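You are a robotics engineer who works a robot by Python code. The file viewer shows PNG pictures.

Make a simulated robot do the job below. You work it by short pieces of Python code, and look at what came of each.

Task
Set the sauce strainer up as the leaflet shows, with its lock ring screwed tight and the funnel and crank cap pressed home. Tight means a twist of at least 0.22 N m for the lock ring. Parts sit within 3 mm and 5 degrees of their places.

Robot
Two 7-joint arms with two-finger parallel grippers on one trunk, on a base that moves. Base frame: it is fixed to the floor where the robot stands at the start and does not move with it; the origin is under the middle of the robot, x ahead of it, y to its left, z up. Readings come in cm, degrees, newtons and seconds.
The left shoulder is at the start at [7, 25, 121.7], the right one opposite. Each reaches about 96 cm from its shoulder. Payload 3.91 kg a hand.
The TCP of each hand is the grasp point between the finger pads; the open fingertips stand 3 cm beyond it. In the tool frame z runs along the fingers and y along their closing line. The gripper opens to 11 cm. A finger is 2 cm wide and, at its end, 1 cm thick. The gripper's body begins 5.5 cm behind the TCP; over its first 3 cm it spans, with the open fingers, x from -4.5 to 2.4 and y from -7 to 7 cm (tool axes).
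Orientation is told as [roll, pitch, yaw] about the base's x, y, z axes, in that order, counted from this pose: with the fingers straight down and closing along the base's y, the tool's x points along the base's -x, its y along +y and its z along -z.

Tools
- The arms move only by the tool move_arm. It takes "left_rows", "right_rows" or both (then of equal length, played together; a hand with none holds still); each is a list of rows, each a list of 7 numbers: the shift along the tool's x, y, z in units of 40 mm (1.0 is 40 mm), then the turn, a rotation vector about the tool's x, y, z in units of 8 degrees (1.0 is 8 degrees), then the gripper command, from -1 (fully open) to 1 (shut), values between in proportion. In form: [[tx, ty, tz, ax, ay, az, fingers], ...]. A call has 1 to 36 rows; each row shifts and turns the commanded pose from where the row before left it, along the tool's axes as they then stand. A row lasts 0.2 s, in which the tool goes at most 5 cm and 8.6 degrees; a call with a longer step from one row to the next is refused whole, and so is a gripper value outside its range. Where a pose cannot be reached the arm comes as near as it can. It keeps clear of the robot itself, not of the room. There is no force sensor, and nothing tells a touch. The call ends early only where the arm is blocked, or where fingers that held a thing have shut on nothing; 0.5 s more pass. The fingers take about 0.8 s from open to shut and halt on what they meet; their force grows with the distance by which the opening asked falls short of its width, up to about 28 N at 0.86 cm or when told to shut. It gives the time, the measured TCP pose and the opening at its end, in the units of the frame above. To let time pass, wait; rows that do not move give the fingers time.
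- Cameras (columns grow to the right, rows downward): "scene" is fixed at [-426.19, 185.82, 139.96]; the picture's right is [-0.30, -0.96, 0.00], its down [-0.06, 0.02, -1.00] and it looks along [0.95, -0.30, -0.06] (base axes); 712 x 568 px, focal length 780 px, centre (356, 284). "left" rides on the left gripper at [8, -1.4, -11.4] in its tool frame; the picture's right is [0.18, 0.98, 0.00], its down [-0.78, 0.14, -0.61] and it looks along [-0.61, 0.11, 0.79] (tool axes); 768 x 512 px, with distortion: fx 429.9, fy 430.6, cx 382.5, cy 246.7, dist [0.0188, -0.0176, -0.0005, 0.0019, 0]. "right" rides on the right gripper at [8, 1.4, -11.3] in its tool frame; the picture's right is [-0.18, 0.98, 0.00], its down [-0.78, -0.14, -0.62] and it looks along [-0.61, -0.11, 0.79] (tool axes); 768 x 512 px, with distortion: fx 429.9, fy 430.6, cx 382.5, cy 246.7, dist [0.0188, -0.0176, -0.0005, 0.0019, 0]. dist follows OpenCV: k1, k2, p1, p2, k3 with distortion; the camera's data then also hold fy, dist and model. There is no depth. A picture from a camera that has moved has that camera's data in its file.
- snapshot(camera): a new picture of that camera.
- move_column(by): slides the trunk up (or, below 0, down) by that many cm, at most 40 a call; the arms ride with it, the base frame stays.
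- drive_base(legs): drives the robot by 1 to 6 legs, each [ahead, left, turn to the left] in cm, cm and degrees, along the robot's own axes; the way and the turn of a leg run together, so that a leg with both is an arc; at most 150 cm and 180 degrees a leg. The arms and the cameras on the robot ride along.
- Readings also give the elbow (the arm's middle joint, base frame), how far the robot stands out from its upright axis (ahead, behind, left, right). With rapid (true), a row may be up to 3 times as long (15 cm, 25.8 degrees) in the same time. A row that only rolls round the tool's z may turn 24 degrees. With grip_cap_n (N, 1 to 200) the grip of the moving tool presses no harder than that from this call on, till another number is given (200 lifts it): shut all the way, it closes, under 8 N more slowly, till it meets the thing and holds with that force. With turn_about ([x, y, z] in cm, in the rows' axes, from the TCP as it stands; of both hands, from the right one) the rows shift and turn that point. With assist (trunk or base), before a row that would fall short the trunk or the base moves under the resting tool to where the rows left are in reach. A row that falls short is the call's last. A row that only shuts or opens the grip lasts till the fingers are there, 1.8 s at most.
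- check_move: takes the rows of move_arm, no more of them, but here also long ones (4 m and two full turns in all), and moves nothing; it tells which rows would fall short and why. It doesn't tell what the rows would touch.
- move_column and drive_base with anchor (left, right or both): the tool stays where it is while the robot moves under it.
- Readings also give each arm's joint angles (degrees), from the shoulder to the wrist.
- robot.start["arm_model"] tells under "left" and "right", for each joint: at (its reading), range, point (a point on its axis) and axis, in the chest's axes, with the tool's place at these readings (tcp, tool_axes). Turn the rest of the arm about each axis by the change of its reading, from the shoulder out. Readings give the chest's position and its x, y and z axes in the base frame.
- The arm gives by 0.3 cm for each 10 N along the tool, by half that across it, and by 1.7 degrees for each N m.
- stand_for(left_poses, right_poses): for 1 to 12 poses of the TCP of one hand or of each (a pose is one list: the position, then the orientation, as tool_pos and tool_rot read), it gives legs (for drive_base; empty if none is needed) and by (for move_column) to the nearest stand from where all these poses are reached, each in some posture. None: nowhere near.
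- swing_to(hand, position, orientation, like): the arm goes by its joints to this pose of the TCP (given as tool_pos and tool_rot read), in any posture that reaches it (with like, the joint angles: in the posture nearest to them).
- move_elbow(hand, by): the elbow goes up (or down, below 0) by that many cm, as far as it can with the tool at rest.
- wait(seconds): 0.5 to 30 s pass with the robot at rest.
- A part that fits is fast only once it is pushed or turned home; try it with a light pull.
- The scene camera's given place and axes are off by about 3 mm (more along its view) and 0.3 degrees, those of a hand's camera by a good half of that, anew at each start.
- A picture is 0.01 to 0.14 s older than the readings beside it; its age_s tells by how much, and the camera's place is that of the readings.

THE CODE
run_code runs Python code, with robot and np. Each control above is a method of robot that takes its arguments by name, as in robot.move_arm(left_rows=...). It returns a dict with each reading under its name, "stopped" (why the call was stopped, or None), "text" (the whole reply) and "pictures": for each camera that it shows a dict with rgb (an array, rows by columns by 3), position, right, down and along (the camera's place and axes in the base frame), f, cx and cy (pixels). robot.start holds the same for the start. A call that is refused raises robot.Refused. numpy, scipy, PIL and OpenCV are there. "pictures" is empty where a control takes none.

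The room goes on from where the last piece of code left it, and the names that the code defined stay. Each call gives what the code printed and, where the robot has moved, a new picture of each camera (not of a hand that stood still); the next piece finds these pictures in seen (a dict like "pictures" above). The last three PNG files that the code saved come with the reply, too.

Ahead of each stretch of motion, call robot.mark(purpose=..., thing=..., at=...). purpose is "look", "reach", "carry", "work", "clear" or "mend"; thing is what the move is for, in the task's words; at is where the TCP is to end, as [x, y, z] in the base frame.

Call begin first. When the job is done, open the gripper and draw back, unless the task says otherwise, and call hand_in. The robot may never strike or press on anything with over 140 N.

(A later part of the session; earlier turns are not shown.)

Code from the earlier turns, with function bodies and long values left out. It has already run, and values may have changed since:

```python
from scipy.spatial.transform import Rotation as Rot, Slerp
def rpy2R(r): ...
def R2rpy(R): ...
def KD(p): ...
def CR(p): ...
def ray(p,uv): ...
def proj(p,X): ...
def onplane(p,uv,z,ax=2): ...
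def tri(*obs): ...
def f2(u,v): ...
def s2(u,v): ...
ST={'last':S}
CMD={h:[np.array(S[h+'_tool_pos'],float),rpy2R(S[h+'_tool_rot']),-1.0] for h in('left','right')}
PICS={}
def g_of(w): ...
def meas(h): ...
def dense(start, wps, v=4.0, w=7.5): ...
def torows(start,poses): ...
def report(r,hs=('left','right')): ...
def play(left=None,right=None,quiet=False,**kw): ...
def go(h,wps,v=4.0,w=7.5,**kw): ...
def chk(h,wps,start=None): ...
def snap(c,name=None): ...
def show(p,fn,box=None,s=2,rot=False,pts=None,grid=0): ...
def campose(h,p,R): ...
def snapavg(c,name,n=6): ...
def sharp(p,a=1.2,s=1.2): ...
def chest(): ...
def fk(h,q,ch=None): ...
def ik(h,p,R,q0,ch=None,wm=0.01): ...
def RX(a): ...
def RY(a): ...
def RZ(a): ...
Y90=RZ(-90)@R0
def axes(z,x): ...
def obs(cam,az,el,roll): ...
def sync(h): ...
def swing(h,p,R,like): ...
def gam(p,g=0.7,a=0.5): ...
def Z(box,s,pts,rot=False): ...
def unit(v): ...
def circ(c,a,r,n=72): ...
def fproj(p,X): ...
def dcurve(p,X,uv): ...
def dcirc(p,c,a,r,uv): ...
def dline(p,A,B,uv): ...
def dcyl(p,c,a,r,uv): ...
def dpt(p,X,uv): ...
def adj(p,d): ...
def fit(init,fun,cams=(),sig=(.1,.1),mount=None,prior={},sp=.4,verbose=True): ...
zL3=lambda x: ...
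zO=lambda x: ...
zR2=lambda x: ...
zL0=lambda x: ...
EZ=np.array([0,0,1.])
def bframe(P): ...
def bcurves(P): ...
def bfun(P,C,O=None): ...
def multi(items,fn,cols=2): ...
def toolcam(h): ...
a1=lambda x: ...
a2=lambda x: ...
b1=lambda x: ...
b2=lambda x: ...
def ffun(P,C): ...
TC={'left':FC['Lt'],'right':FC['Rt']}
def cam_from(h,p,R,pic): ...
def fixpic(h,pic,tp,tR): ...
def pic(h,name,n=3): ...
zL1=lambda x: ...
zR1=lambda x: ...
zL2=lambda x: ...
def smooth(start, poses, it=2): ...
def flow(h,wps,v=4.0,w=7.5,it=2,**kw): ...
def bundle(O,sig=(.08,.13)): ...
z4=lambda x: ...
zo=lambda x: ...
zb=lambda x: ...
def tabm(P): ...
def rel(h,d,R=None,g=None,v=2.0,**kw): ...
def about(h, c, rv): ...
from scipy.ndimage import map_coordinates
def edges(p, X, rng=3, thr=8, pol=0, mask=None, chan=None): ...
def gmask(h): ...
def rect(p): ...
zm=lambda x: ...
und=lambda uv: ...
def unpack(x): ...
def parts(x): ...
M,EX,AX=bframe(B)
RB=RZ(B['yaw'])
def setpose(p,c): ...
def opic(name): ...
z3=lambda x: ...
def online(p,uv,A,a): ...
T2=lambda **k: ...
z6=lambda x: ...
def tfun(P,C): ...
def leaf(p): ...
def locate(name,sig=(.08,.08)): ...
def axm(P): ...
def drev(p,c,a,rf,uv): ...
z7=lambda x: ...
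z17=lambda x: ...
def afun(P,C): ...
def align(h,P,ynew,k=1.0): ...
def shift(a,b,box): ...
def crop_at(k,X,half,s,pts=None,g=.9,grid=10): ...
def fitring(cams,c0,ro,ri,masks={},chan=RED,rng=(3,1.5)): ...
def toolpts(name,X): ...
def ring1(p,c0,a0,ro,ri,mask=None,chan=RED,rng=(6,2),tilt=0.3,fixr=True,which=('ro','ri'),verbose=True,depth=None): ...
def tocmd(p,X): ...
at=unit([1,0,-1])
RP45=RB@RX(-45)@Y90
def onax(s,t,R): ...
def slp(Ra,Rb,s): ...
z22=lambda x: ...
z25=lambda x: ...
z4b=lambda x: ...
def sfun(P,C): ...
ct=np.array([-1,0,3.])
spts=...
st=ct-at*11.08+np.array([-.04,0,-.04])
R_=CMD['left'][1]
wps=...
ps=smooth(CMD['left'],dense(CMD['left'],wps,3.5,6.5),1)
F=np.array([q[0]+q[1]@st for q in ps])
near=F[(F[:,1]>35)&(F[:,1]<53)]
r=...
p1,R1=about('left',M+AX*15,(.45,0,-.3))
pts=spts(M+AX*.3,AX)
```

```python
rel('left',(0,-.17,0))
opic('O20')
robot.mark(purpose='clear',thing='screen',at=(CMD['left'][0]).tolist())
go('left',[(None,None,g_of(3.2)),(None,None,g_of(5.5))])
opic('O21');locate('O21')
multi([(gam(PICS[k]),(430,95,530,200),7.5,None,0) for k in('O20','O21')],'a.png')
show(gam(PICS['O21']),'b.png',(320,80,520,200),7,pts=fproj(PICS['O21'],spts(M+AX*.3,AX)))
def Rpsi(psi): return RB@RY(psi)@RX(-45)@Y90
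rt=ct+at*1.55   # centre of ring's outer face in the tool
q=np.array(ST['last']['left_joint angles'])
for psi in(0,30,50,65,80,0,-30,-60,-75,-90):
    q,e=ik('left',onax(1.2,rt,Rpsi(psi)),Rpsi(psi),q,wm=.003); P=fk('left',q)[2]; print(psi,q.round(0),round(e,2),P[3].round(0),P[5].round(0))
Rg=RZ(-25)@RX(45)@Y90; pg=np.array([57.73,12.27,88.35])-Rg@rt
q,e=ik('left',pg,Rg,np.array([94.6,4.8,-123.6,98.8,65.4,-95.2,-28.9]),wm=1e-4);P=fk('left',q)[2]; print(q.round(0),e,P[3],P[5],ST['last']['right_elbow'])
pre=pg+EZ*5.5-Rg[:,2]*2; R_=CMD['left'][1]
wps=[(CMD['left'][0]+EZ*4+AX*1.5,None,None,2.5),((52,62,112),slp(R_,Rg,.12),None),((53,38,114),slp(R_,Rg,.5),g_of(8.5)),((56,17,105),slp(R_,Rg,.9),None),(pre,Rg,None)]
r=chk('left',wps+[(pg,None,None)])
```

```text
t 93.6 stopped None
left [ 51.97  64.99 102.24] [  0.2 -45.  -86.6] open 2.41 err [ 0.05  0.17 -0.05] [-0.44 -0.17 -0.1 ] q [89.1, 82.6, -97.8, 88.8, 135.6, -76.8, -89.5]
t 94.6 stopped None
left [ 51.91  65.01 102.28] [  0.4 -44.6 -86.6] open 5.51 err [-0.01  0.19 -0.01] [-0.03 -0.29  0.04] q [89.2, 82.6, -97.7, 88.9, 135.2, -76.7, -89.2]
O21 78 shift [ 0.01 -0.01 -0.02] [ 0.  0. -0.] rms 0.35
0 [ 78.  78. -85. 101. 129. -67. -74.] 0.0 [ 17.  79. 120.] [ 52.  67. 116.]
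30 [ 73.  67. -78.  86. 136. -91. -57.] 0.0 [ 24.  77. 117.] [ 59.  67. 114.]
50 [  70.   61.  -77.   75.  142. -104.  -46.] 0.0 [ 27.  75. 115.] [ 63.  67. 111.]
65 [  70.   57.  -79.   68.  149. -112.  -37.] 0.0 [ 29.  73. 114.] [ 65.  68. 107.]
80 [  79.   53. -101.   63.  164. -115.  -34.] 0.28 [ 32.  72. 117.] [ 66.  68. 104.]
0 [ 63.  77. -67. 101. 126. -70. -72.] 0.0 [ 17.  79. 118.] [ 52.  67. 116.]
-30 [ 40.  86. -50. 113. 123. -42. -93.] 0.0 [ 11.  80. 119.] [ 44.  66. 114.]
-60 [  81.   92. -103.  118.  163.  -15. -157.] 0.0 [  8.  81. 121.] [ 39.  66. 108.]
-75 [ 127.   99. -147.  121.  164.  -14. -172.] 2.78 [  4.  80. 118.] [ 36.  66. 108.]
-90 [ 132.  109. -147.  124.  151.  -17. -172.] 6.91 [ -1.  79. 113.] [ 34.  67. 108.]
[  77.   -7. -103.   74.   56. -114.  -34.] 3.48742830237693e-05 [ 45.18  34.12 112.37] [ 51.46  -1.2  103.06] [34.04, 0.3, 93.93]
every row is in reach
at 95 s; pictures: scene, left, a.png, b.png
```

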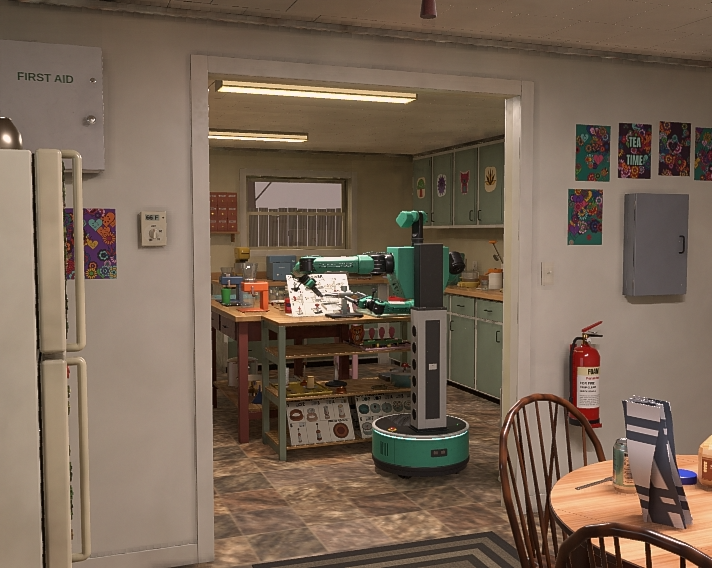

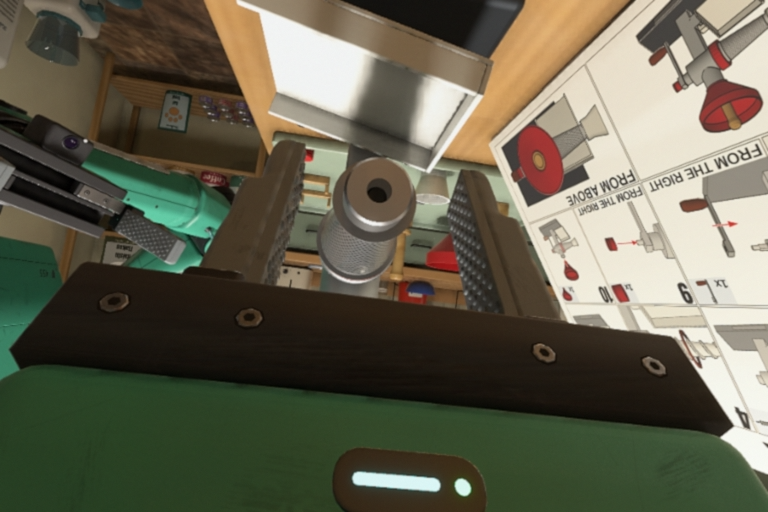

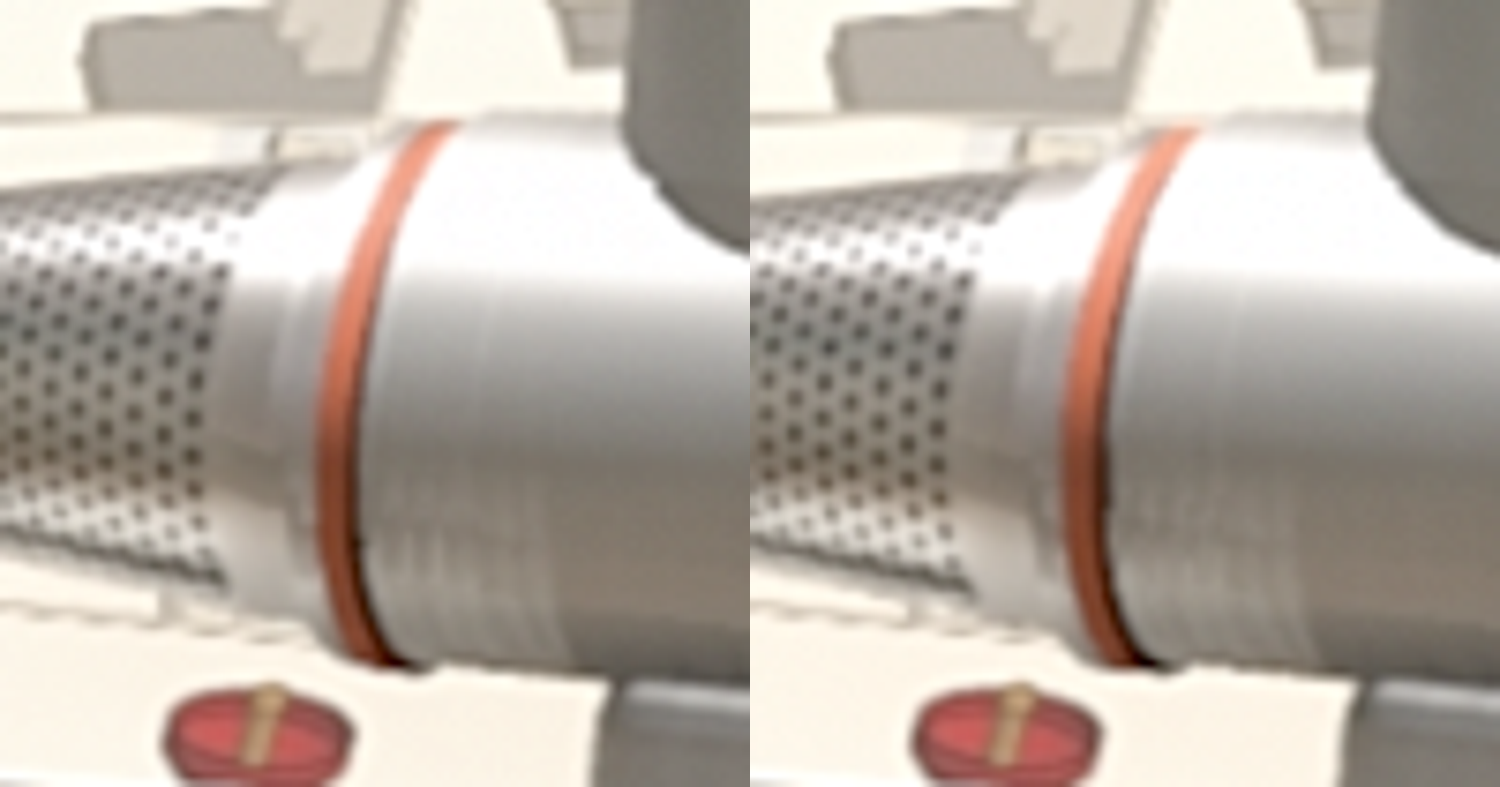

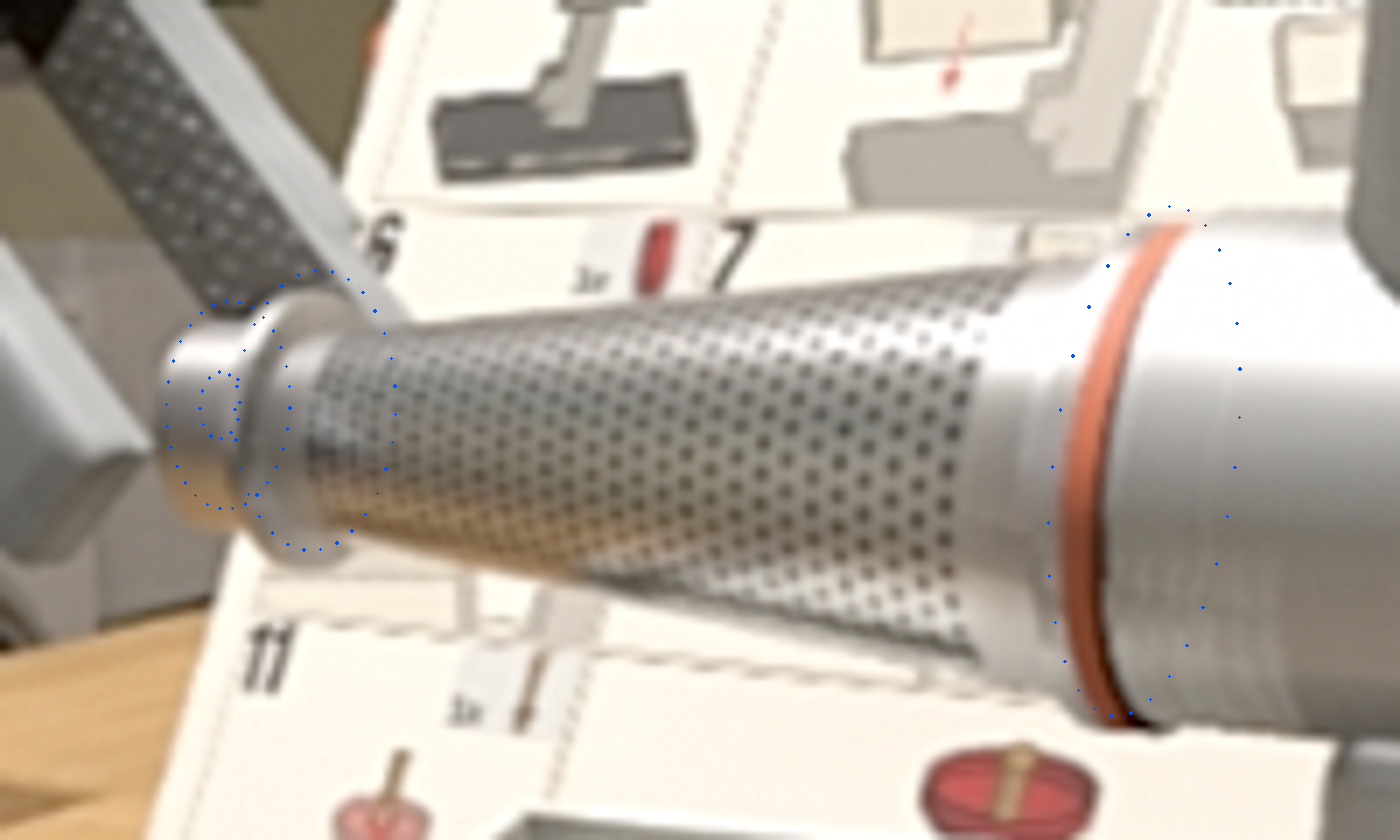

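```python
robot.mark(purpose='reach',thing='lock ring',at=pg.tolist())
r=flow('left',wps); print(r['left_elbow'],r['chest position'])
p=pic('left','L35'); opic('O22')
c,a,E=ring1(p,np.array([57.73,12.27,88.35]),EZ,2.99,2.33,depth=.05,chan=(1,-.4,-.3)); print(c,tocmd(p,c))
multi([(gam(p),(290,120,450,280),5,E,0),(gam(PICS['O22']),(330,80,520,200),4.2,None,0)],'a.png')
```

```text
t 99.7 stopped None
left [56.41  9.91 96.67] [   0.1   44.8 -115. ] open 8.47 err [-0.12  0.2   0.13] [-0.21  0.02 -0.07] q [99.0, -12.0, -118.4, 78.9, 84.4, -102.5, -27.2]
[45.42, 30.47, 126.94] [0.38, 15.66, 121.64]
x=57.64±0.00; y=12.35±0.00; z=88.28±0.02; ro=3.00±0.00; ri=2.32±0.00; t1=0.02±0.08; t2=0.01±0.08
rms [0.24, 0.39, 0.18, 1.97]
[57.64 12.35 88.28] [57.73 12.18 88.24]
at 100 s; pictures: scene, left, a.png
```

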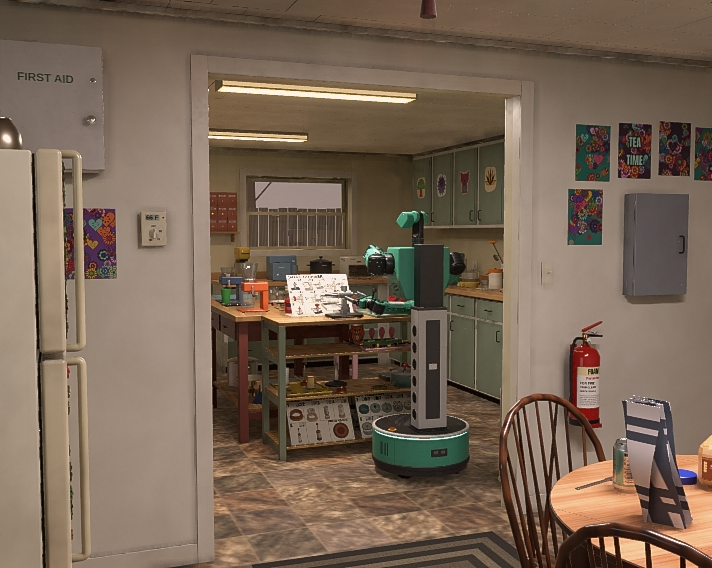

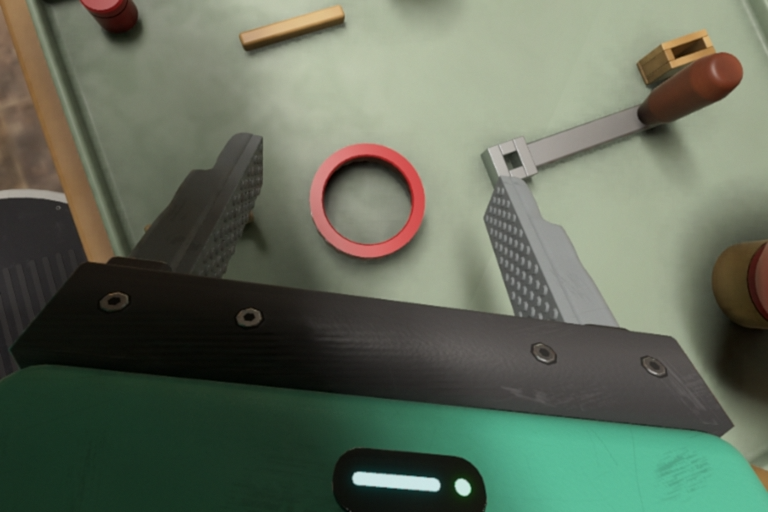

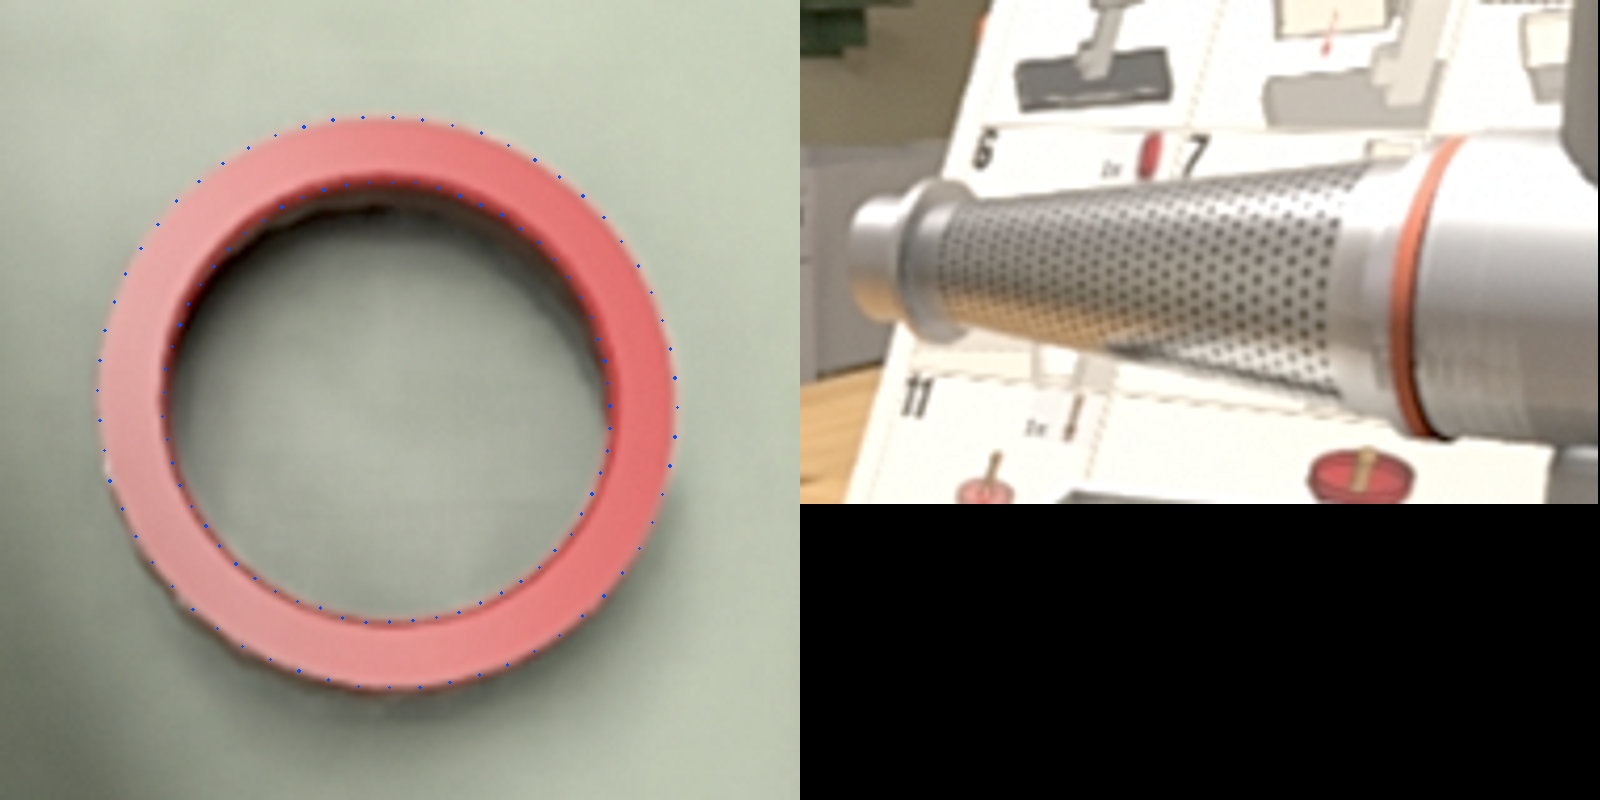

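```python
pg=np.array([57.73,12.22,88.33])-Rg@rt
go('left',[(pg+EZ*2.5,None,g_of(7.2),2.5),(pg,None,None,1.2)],quiet=True)
go('left',[(None,None,1)],grip_cap_n=14)
pic('left','L36')
robot.mark(purpose='carry',thing='lock ring',at=onax(1.4,rt,Rpsi(55)).tolist())
go('left',[(pg+EZ*2,None,None,1),(pg+EZ*8,None,None,3)])
p=pic('left','L37'); c,a,E=ring1(p,p['tp']+p['tR']@rt,p['tR']@at,2.99,2.33,tilt=3,chan=(1,-.4,-.3)); print(p['tR'].T@(c-p['tp']),rt,p['tR'].T@a)
multi([(gam(PICS['L36']),(270,90,490,300),3.5,E,0),(gam(p),(270,90,490,300),3.5,fproj(TC['left'],np.r_[circ(rt,at,2.99,36),circ(rt,at,2.36,36),circ(rt-at*1.75,at,2.62,36)]),0)],'a.png')
```

```text
t 102.1 stopped None
left [57.18 10.93 89.44] [  -0.1   44.8 -115.2] open 5.9 err [ 0.05 -0.01 -0.17] [-0.15  0.15 -0.13] q [92.9, -12.8, -123.1, 75.3, 80.8, -98.1, -26.7]
t 103.4 stopped None
left [57.22 10.88 97.52] [  -0.1   44.8 -115.2] open 5.9 err [ 0.09 -0.06 -0.09] [-0.15  0.15 -0.13] q [99.9, -10.5, -118.1, 79.5, 84.4, -102.4, -28.4]
x=57.84±0.00; y=12.21±0.00; z=96.25±0.01; ro=3.01±0.00; ri=2.31±0.00; t1=-0.26±0.30; t2=0.47±0.29
rms [0.37, 0.76, 0.21]
[0.13 0.01 1.95] [0.1 0.  1.9] [ 0.7  -0.01 -0.71]
at 103 s; pictures: scene, left, a.png
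```

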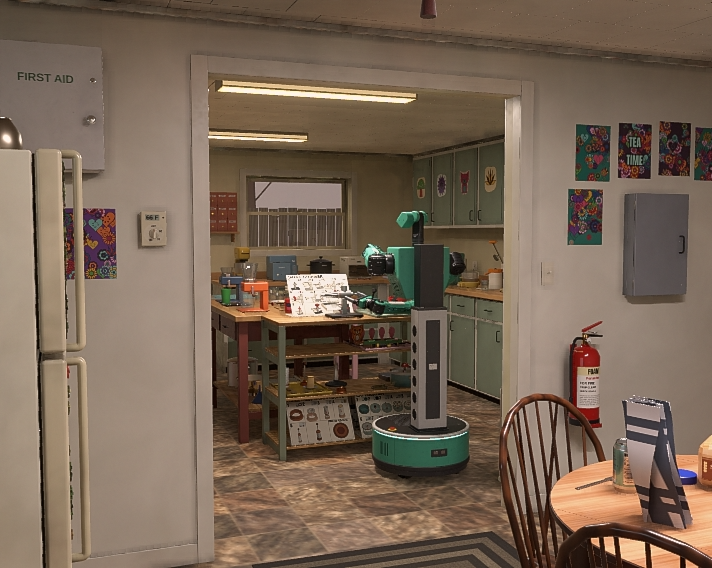

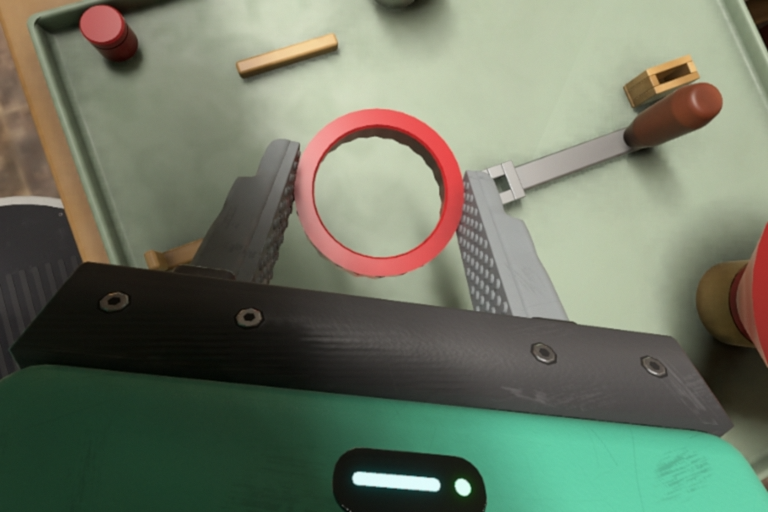

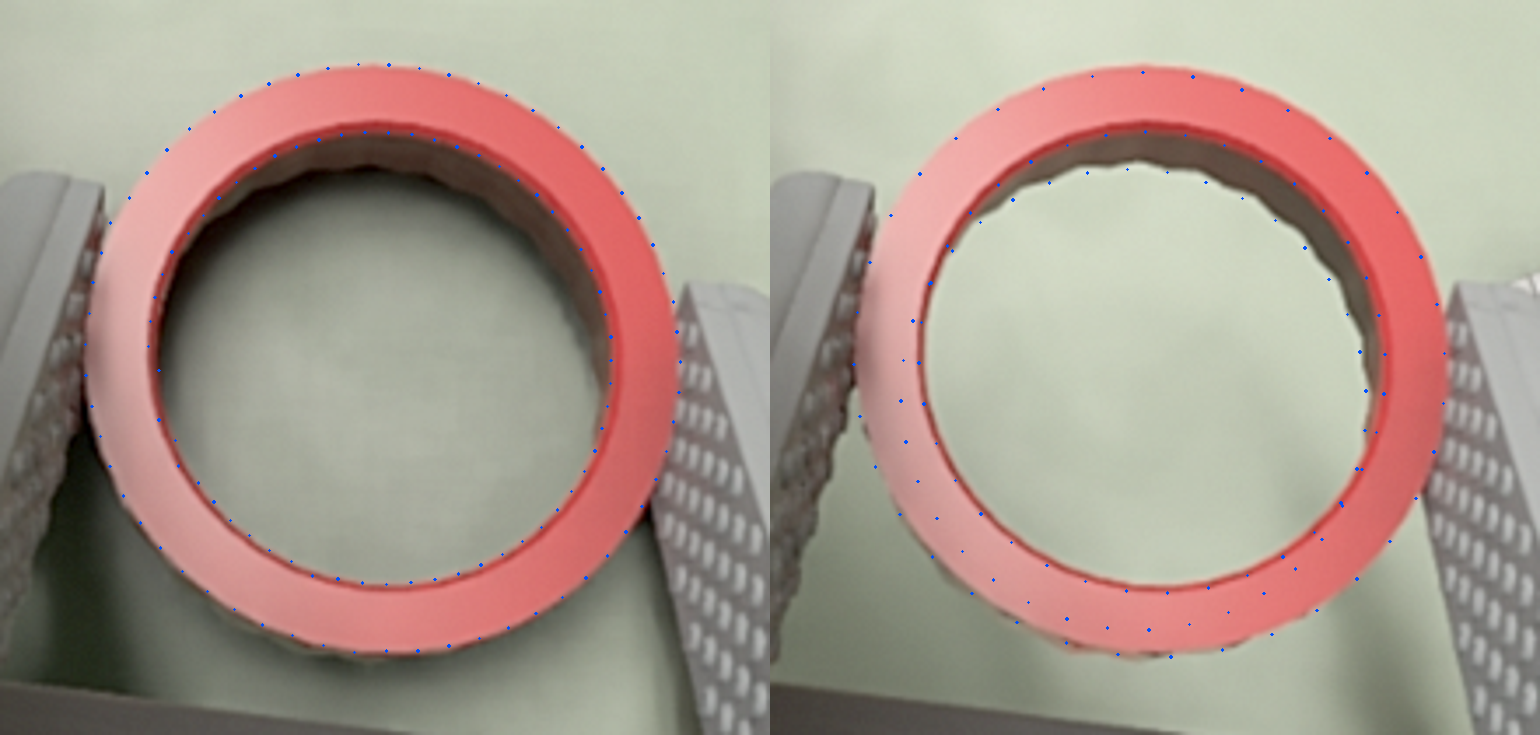

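```python
rt=np.array([.15,.01,1.93])
R_=CMD['left'][1]
wps=[((56,20,108),slp(R_,RP45,.22),None),((53,38,114.5),slp(R_,RP45,.5),None),((52,60,114),slp(R_,RP45,.85),None),(onax(18,rt,RP45)+EZ*7,RP45,None),(onax(17.5,rt,RP45),None,None,2),(onax(14.5,rt,RP45)-EZ*.1,None,None,1.5)]
for s,psi in zip(np.linspace(13.3,3.3,10),np.linspace(5.5,55,10)): wps.append((onax(s,rt,Rpsi(psi))-EZ*.08,Rpsi(psi),None))
r=chk('left',wps+[(onax(1.2,rt,Rpsi(a)),Rpsi(a),None) for a in range(55,-66,-15)])
if 'every row is in reach' in r:
    r=flow('left',wps,it=1); print(r['left_elbow'])
    pic('left','L38');opic('O23');locate('L38');locate('O23')
    def rpts(s): return np.r_[circ(M+AX*s,AX,2.99,36),circ(M+AX*(s-1.75),AX,2.99,36)]
    multi([(gam(PICS['L38']),(270,90,490,300),3.5,fproj(PICS['L38'],np.r_[rpts(3.3)[:37],circ(M+AX*3.3,AX,2.35,36)]),0),(gam(PICS['O23']),(410,90,525,205),6.5,fproj(PICS['O23'],rpts(3.3)),0)],'a.png')
```

```text
every row is in reach
t 111.5 stopped None
left [ 53.78  55.64 101.76] [-63.9 -24.2 -46.7] open 5.9 err [ 0.    0.18 -0.01] [-0.35 -0.03 -0.06] q [90.2, 60.3, -108.9, 72.6, 154.9, -103.3, -53.3]
[28.53, 74.28, 121.01]
L38 no leaflet
O23 59 shift [-0.    0.   -0.01] [-0.   -0.    0.01] rms 0.2
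at 112 s; pictures: scene, left, a.png
```

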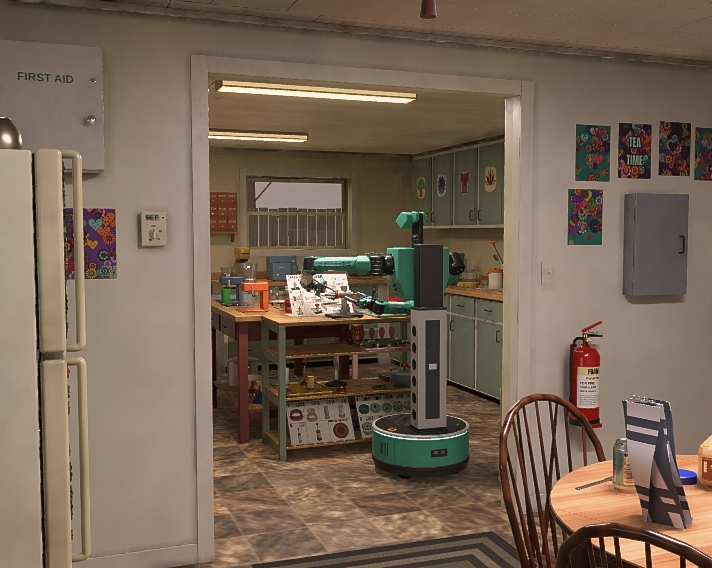

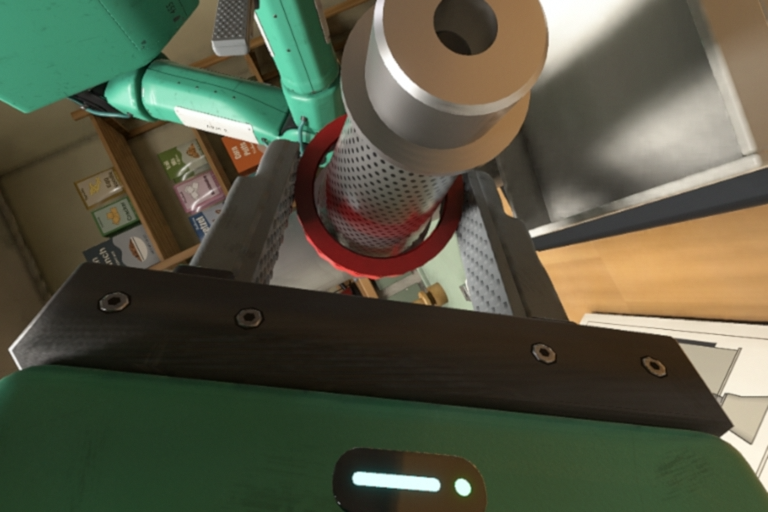

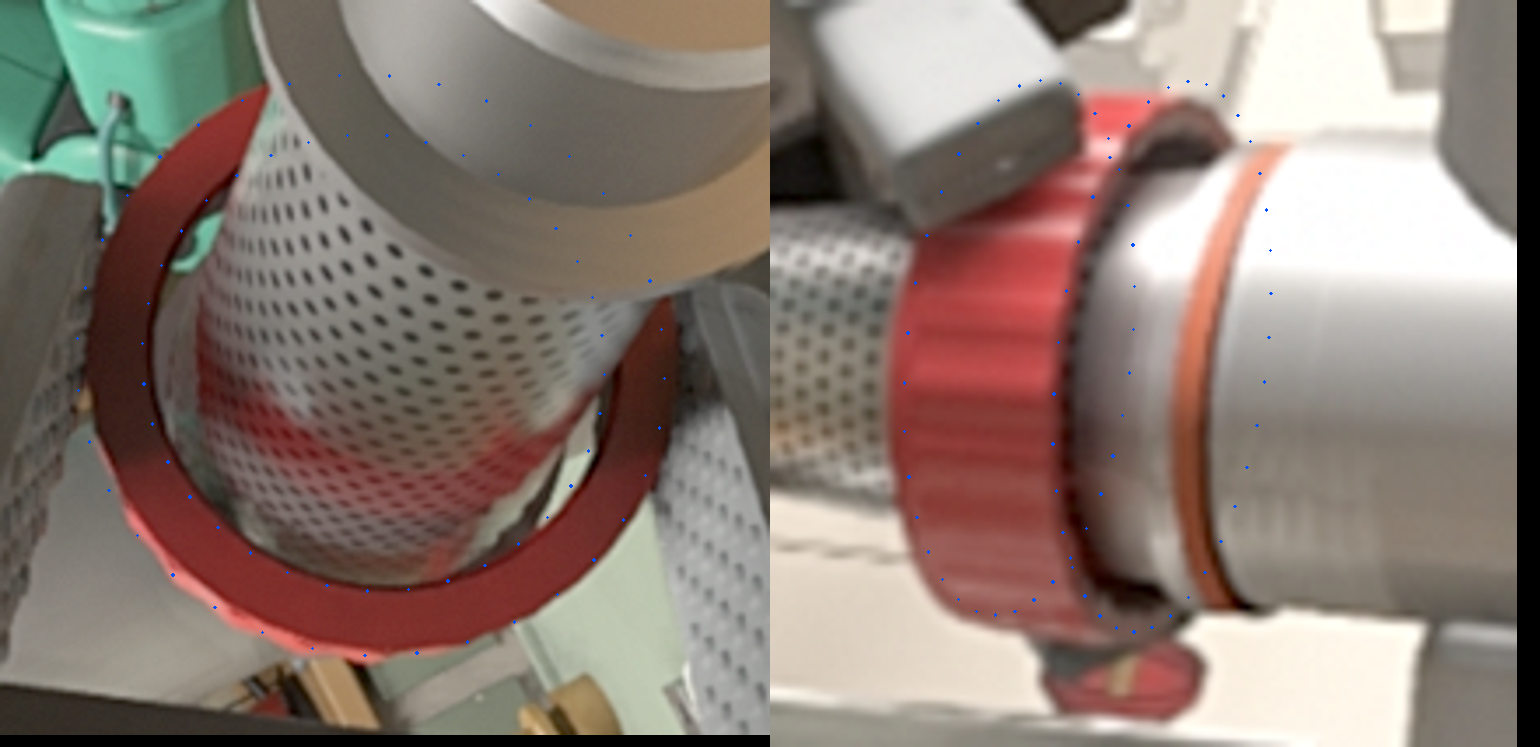

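```python
off=RB@np.array([-.05,-.1,0.02])
go('left',[(onax(2.5,rt,Rpsi(55))+off-EZ*.05,None,None,.5),(onax(1.9,rt,Rpsi(55))+off-EZ*.01,None,None,.3),(onax(1.35,rt,Rpsi(55))+off,None,None,.3)])
def look2(a,b,s):
    pic('left',a);opic(b);locate(a);locate(b)
    multi([(gam(PICS[a]),(270,90,490,300),3.5,fproj(TC['left'],np.r_[circ(rt,at,2.99,36)]),0),(gam(PICS[b]),(420,90,535,205),6.5,fproj(PICS[b],rpts(s)),0)],'a.png')
look2('L39','O24',1.35)
```

```text
t 113.2 stopped None
left [ 53.88  53.84 101.79] [-63.9 -24.2 -46.7] open 5.9 err [ 0.01  0.43 -0.08] [-0.35 -0.03 -0.06] q [89.9, 59.7, -108.0, 74.5, 155.1, -101.3, -51.5]
L39 no leaflet
O24 57 shift [ 0.01  0.05 -0.02] [-0.02 -0.04 -0.02] rms 0.59
at 113 s; pictures: scene, left, a.png
```

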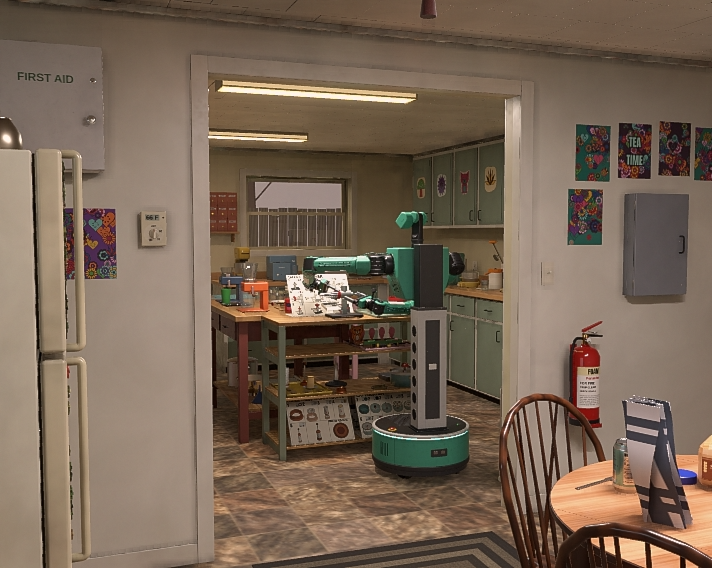

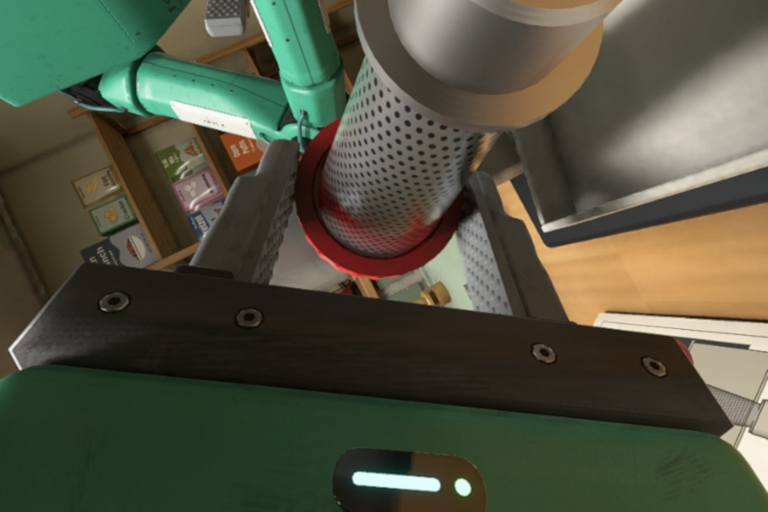

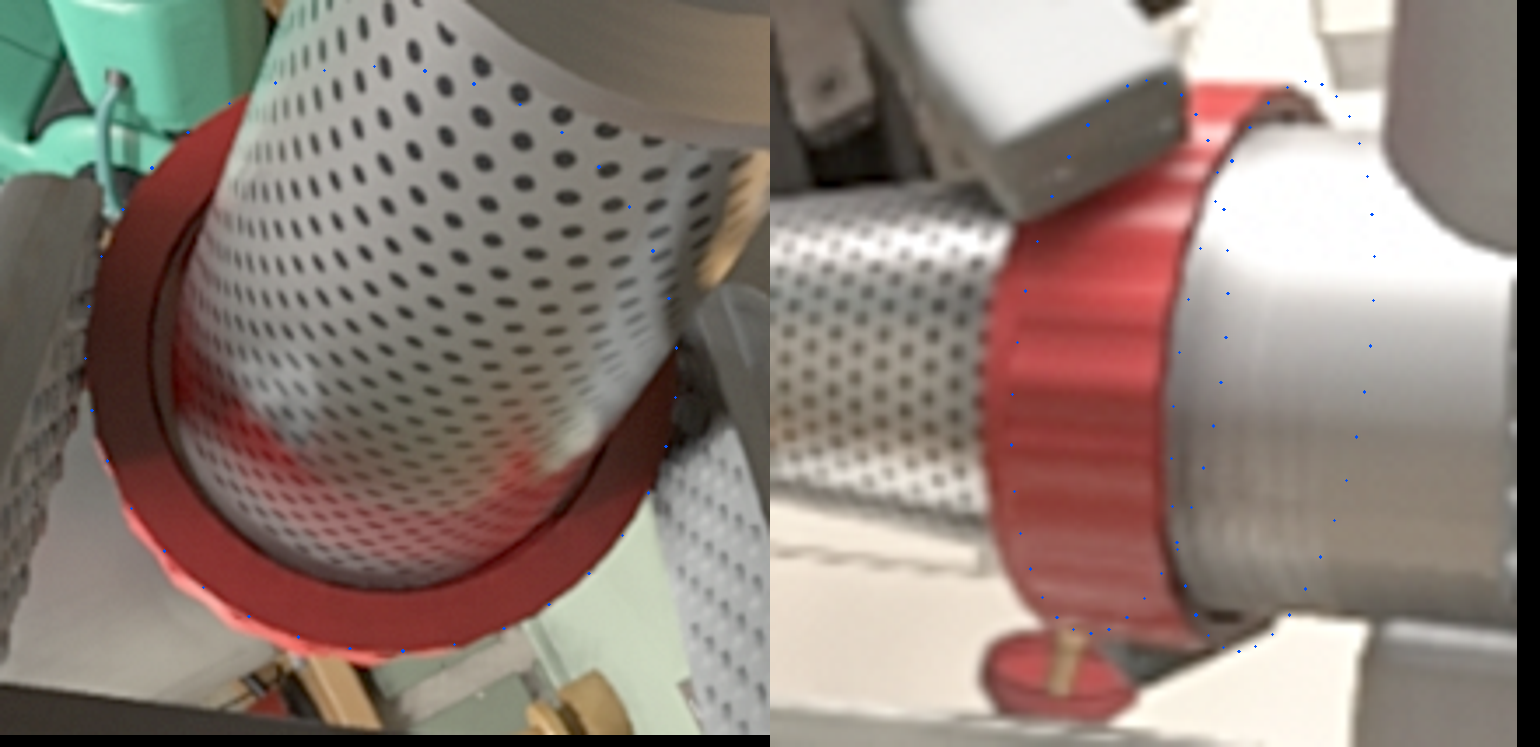

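```python
def offs(psi): return RB@np.array([-.05*np.clip(psi/55,-1,1),-.05-.05*np.clip(psi/55,-1,1),0.02*np.clip(psi/55,-1,1)])
def arc(a,b,s0,s1,g=None,step=7.5):
    n=int(np.ceil(abs(b-a)/step)); return [(onax(s,rt,Rpsi(psi))+offs(psi),Rpsi(psi),g) for psi,s in zip(np.linspace(a,b,n+1)[1:],np.linspace(s0,s1,n+1)[1:])]
robot.mark(purpose='work',thing='lock ring',at=onax(1.3,rt,Rpsi(-65)).tolist())
r=go('left',arc(55,-65,1.37,1.3),w=8); print(r['left_elbow'])
look2('L40','O25',1.35)
```

```text
t 117.5 stopped None
left [ 51.47  53.61 101.69] [  71.8  -17.5 -127.9] open 5.89 err [0.03 0.32 0.1 ] [-0.12  0.03  0.36] q [124.1, 94.7, -145.8, 119.5, 164.5, -14.6, -164.3]
[6.3, 80.86, 118.85]
L40 no leaflet
O25 56 shift [ 0.    0.03 -0.03] [-0.01 -0.04 -0.04] rms 0.57
at 118 s; pictures: scene, left, a.png
```

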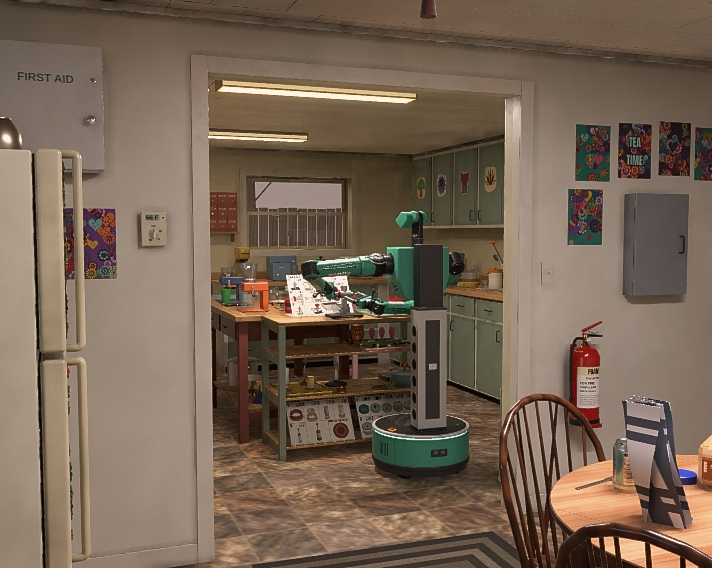

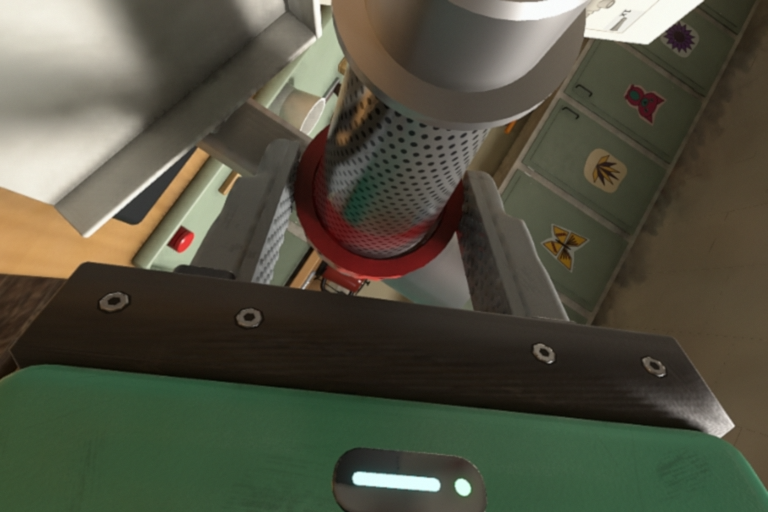

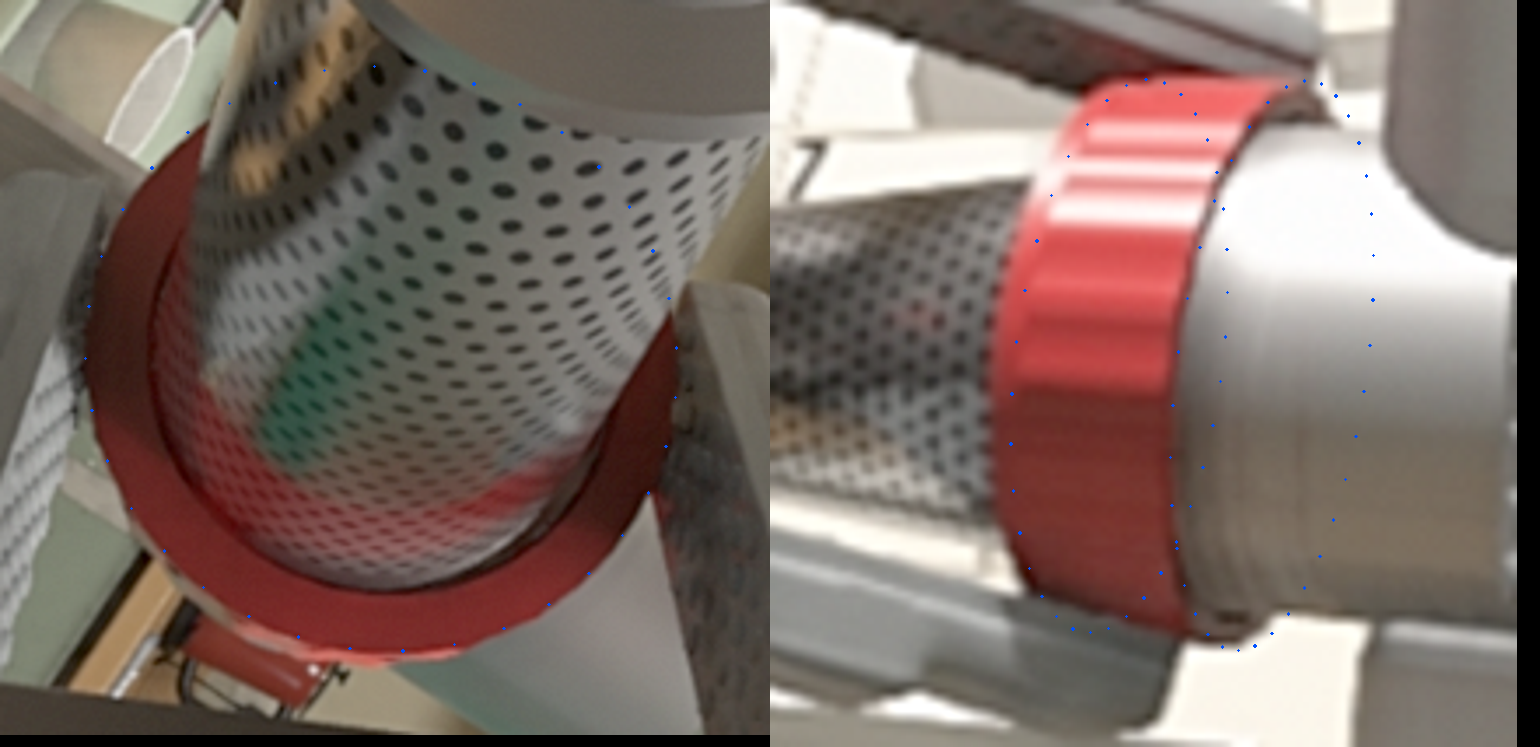

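```python
def ringpos(k,s0=1.4,verbose=True):
    p=PICS[k]; P=dict(s=s0,z=0,h=1.8,pit=0)
    def g(P): a=RB@RX(P['pit'])@np.array([0,1,0.]); return M+AX*P['s']+EZ*P['z'],a
    for rg in(4,2):
        c,a=g(P); t=np.radians(np.linspace(-62,62,30)); near=lambda c:c+2.97*(-np.outer(np.cos(t),EX)+np.outer(np.sin(t),np.cross(EX,a)))
        def ed(X,sgn):
            E=edges(p,X,rg,14,0,None,(1,-.5,-.5)); return E
        E1=ed(near(c),1);E2=ed(near(c-a*P['h']),1)
        v=unit(np.cross(a,c-p['position'])); w=np.cross(v,a); w*=np.sign(w@(p['position']-c))
        E3=np.concatenate([ed(c+2.97*(sg*v*.995+w*.1)-np.outer(np.linspace(.4,1.4,6),a),1) for sg in(1,-1)])
        P,_=fit(P,lambda P,C:[dcirc(p,*g(P),2.97,E1),dcirc(p,g(P)[0]-g(P)[1]*P['h'],g(P)[1],2.97,E2),dcyl(p,*g(P),2.97,E3)],verbose=False)
    print(k,'outer %.3f inner %.3f mid %.3f z %.3f pit %.2f'%(P['s'],P['s']-P['h'],P['s']-P['h']/2,P['z'],P['pit']),len(E1),len(E2),len(E3)); return P
ringpos('O24');ringpos('O25')
robot.mark(purpose='reach',thing='lock ring',at=onax(1.45,rt,Rpsi(60)).tolist())
r=go('left',[(None,None,g_of(7.3))]+arc(-65,60,1.35,1.48,None,8.4),w=8.5)
look2('L41','O26',1.35); ringpos('O26')
```

```text
O24 outer 1.696 inner -0.258 mid 0.719 z -0.027 pit -0.52 15 23 7
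O25 outer 1.615 inner -0.338 mid 0.639 z 0.058 pit 0.85 16 14 6
t 121.5 stopped None
left [ 53.87  53.6  101.66] [-67.9 -20.7 -45.1] open 7.3 err [-0.06  0.06 -0.1 ] [-0.07  0.07  0.03] q [91.7, 57.5, -113.8, 72.0, 159.4, -103.3, -51.0]
L41 no leaflet
O26 54 shift [-0.02  0.    0.01] [ 0.01 -0.01  0.01] rms 0.61
O26 outer 1.624 inner -0.320 mid 0.652 z -0.039 pit -0.42 17 25 12
at 122 s; pictures: scene, left, a.png
```

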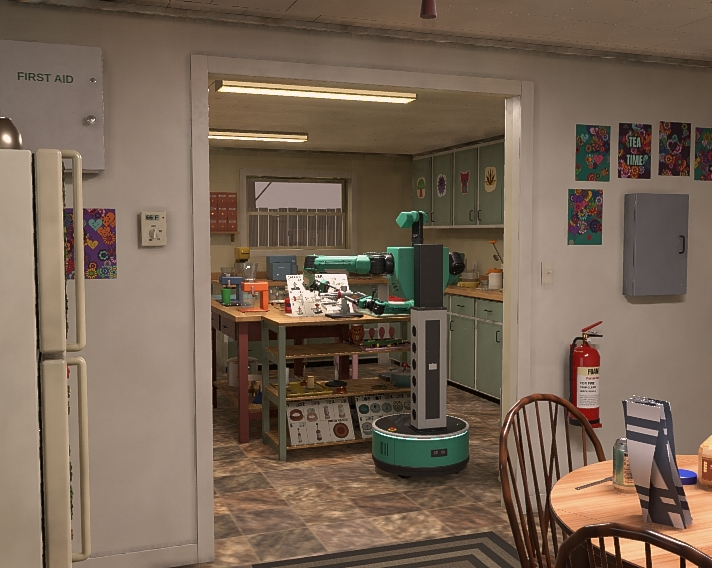

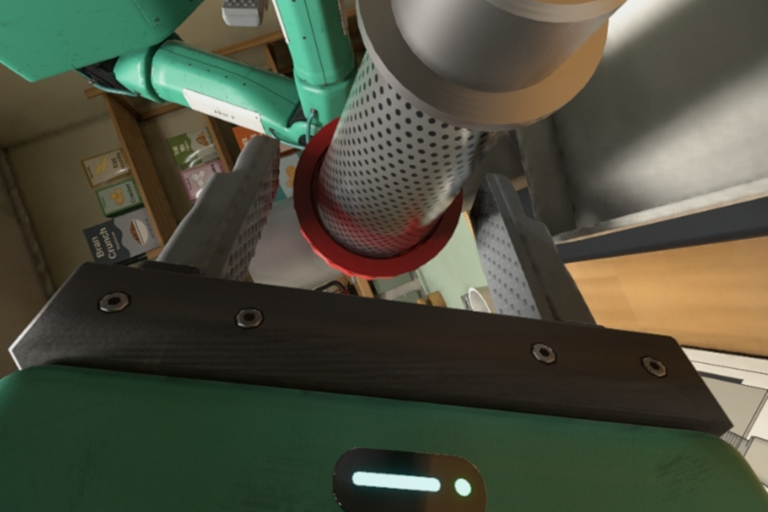

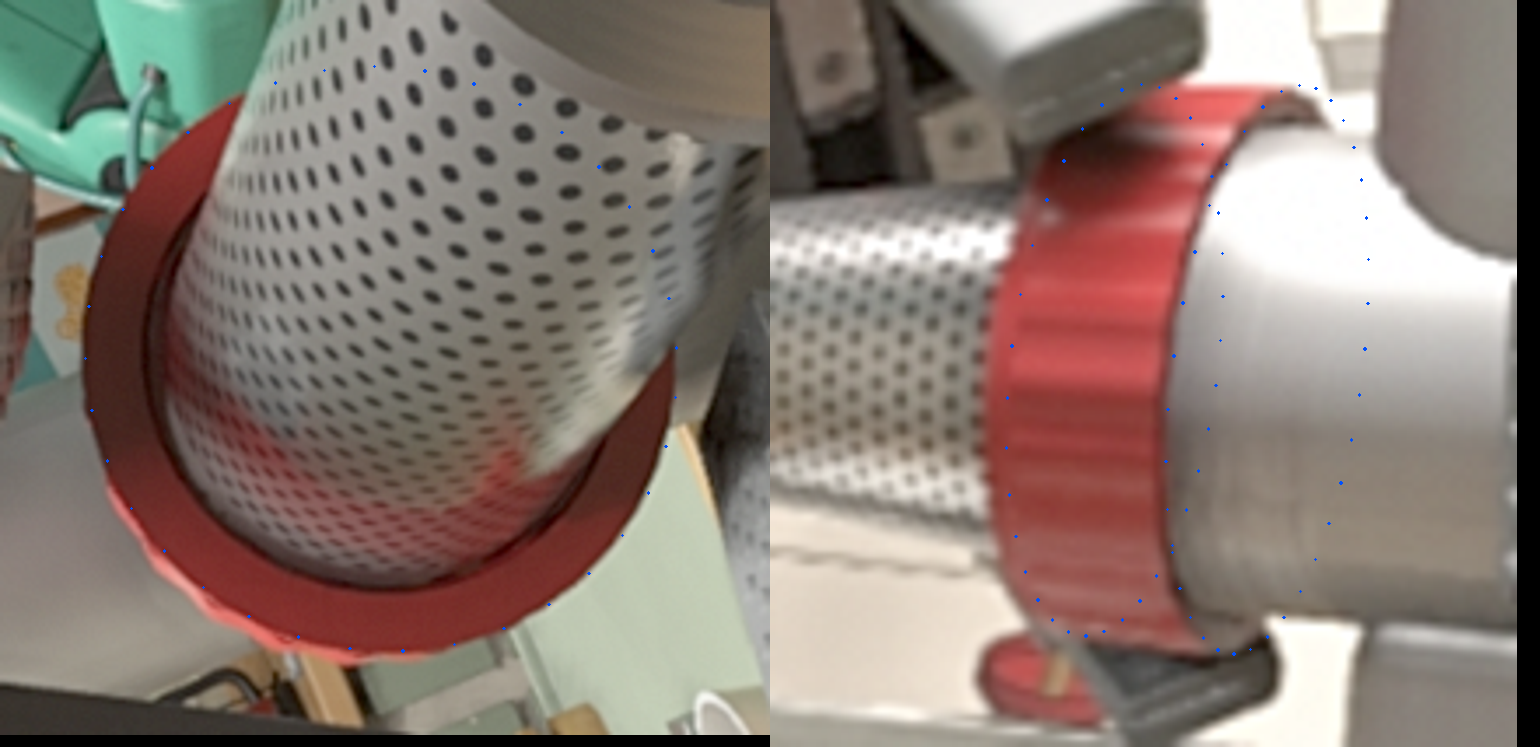

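```python
def flute(k):
    # radial profile of the ring's far (fluted) edge as seen by the left camera, against angle in the tool frame
    p=dict(TC['left']); p['rgb']=PICS[k]['rgb']; t=np.radians(np.arange(-62,12,.75)); e=unit([-1,0,-1]); f=np.array([0,1.,0]); c=rt-at*1.85
    im=p['rgb'].astype(float); im=(im[...,0]-.5*im[...,1]-.5*im[...,2])/(im.sum(2)+30); rr=np.arange(2.75,3.3,.005); out=[]
    for a in t:
        uv=fproj(p,c+np.outer(rr,np.cos(a)*e+np.sin(a)*f)); v=map_coordinates(im,[uv[:,1],uv[:,0]],order=3); g=np.gradient(v); out.append(rr[g.argmin()])
    out=np.array(out); out-=np.polyval(np.polyfit(t,out,2),t); z=(out*np.exp(-24j*t)).mean()*2
    return round(float(np.degrees(np.angle(z))/24),2),round(abs(z),3)
print([flute(k) for k in('L37','L38','L39','L40','L41')])
def twist(): p,R=meas('left'); return (RB.T@np.degrees(Rot.from_matrix(R@CMD['left'][1].T).as_rotvec()))
robot.mark(purpose='work',thing='lock ring',at=onax(1.3,rt,Rpsi(-60)).tolist())
go('left',[(None,None,1)],quiet=True); pic('left','L42'); print(flute('L42'),ST['last']['left_opening'])
r=go('left',arc(60,-60,1.43,1.27),w=8)
look2('L43','O27',1.35); ringpos('O27'); print(flute('L43'),twist())
```

```text
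[(-4.1, np.float64(0.005)), (-5.87, np.float64(0.035)), (-6.66, np.float64(0.032)), (3.37, np.float64(0.024)), (-3.19, np.float64(0.034))]
(-4.4, np.float64(0.033)) 5.84
t 126.3 stopped None
left [ 51.58  53.37 101.71] [  67.9  -20.8 -126.9] open 5.83 err [0.08 0.1  0.  ] [-0.14 -0.02  0.09] q [83.2, 92.4, -105.3, 119.1, 161.5, -15.5, -156.0]
L43 5 shift [-0.06 -0.07  0.02] [-0.05 -0.02  0.  ] rms 0.12
O27 55 shift [ 0.01 -0.03 -0.01] [0.01 0.01 0.02] rms 0.12
O27 outer 1.534 inner -0.412 mid 0.561 z 0.046 pit 0.62 17 14 6
(-2.27, np.float64(0.02)) [-0.14 -0.01  0.09]
at 126 s; pictures: scene, left, a.png
```

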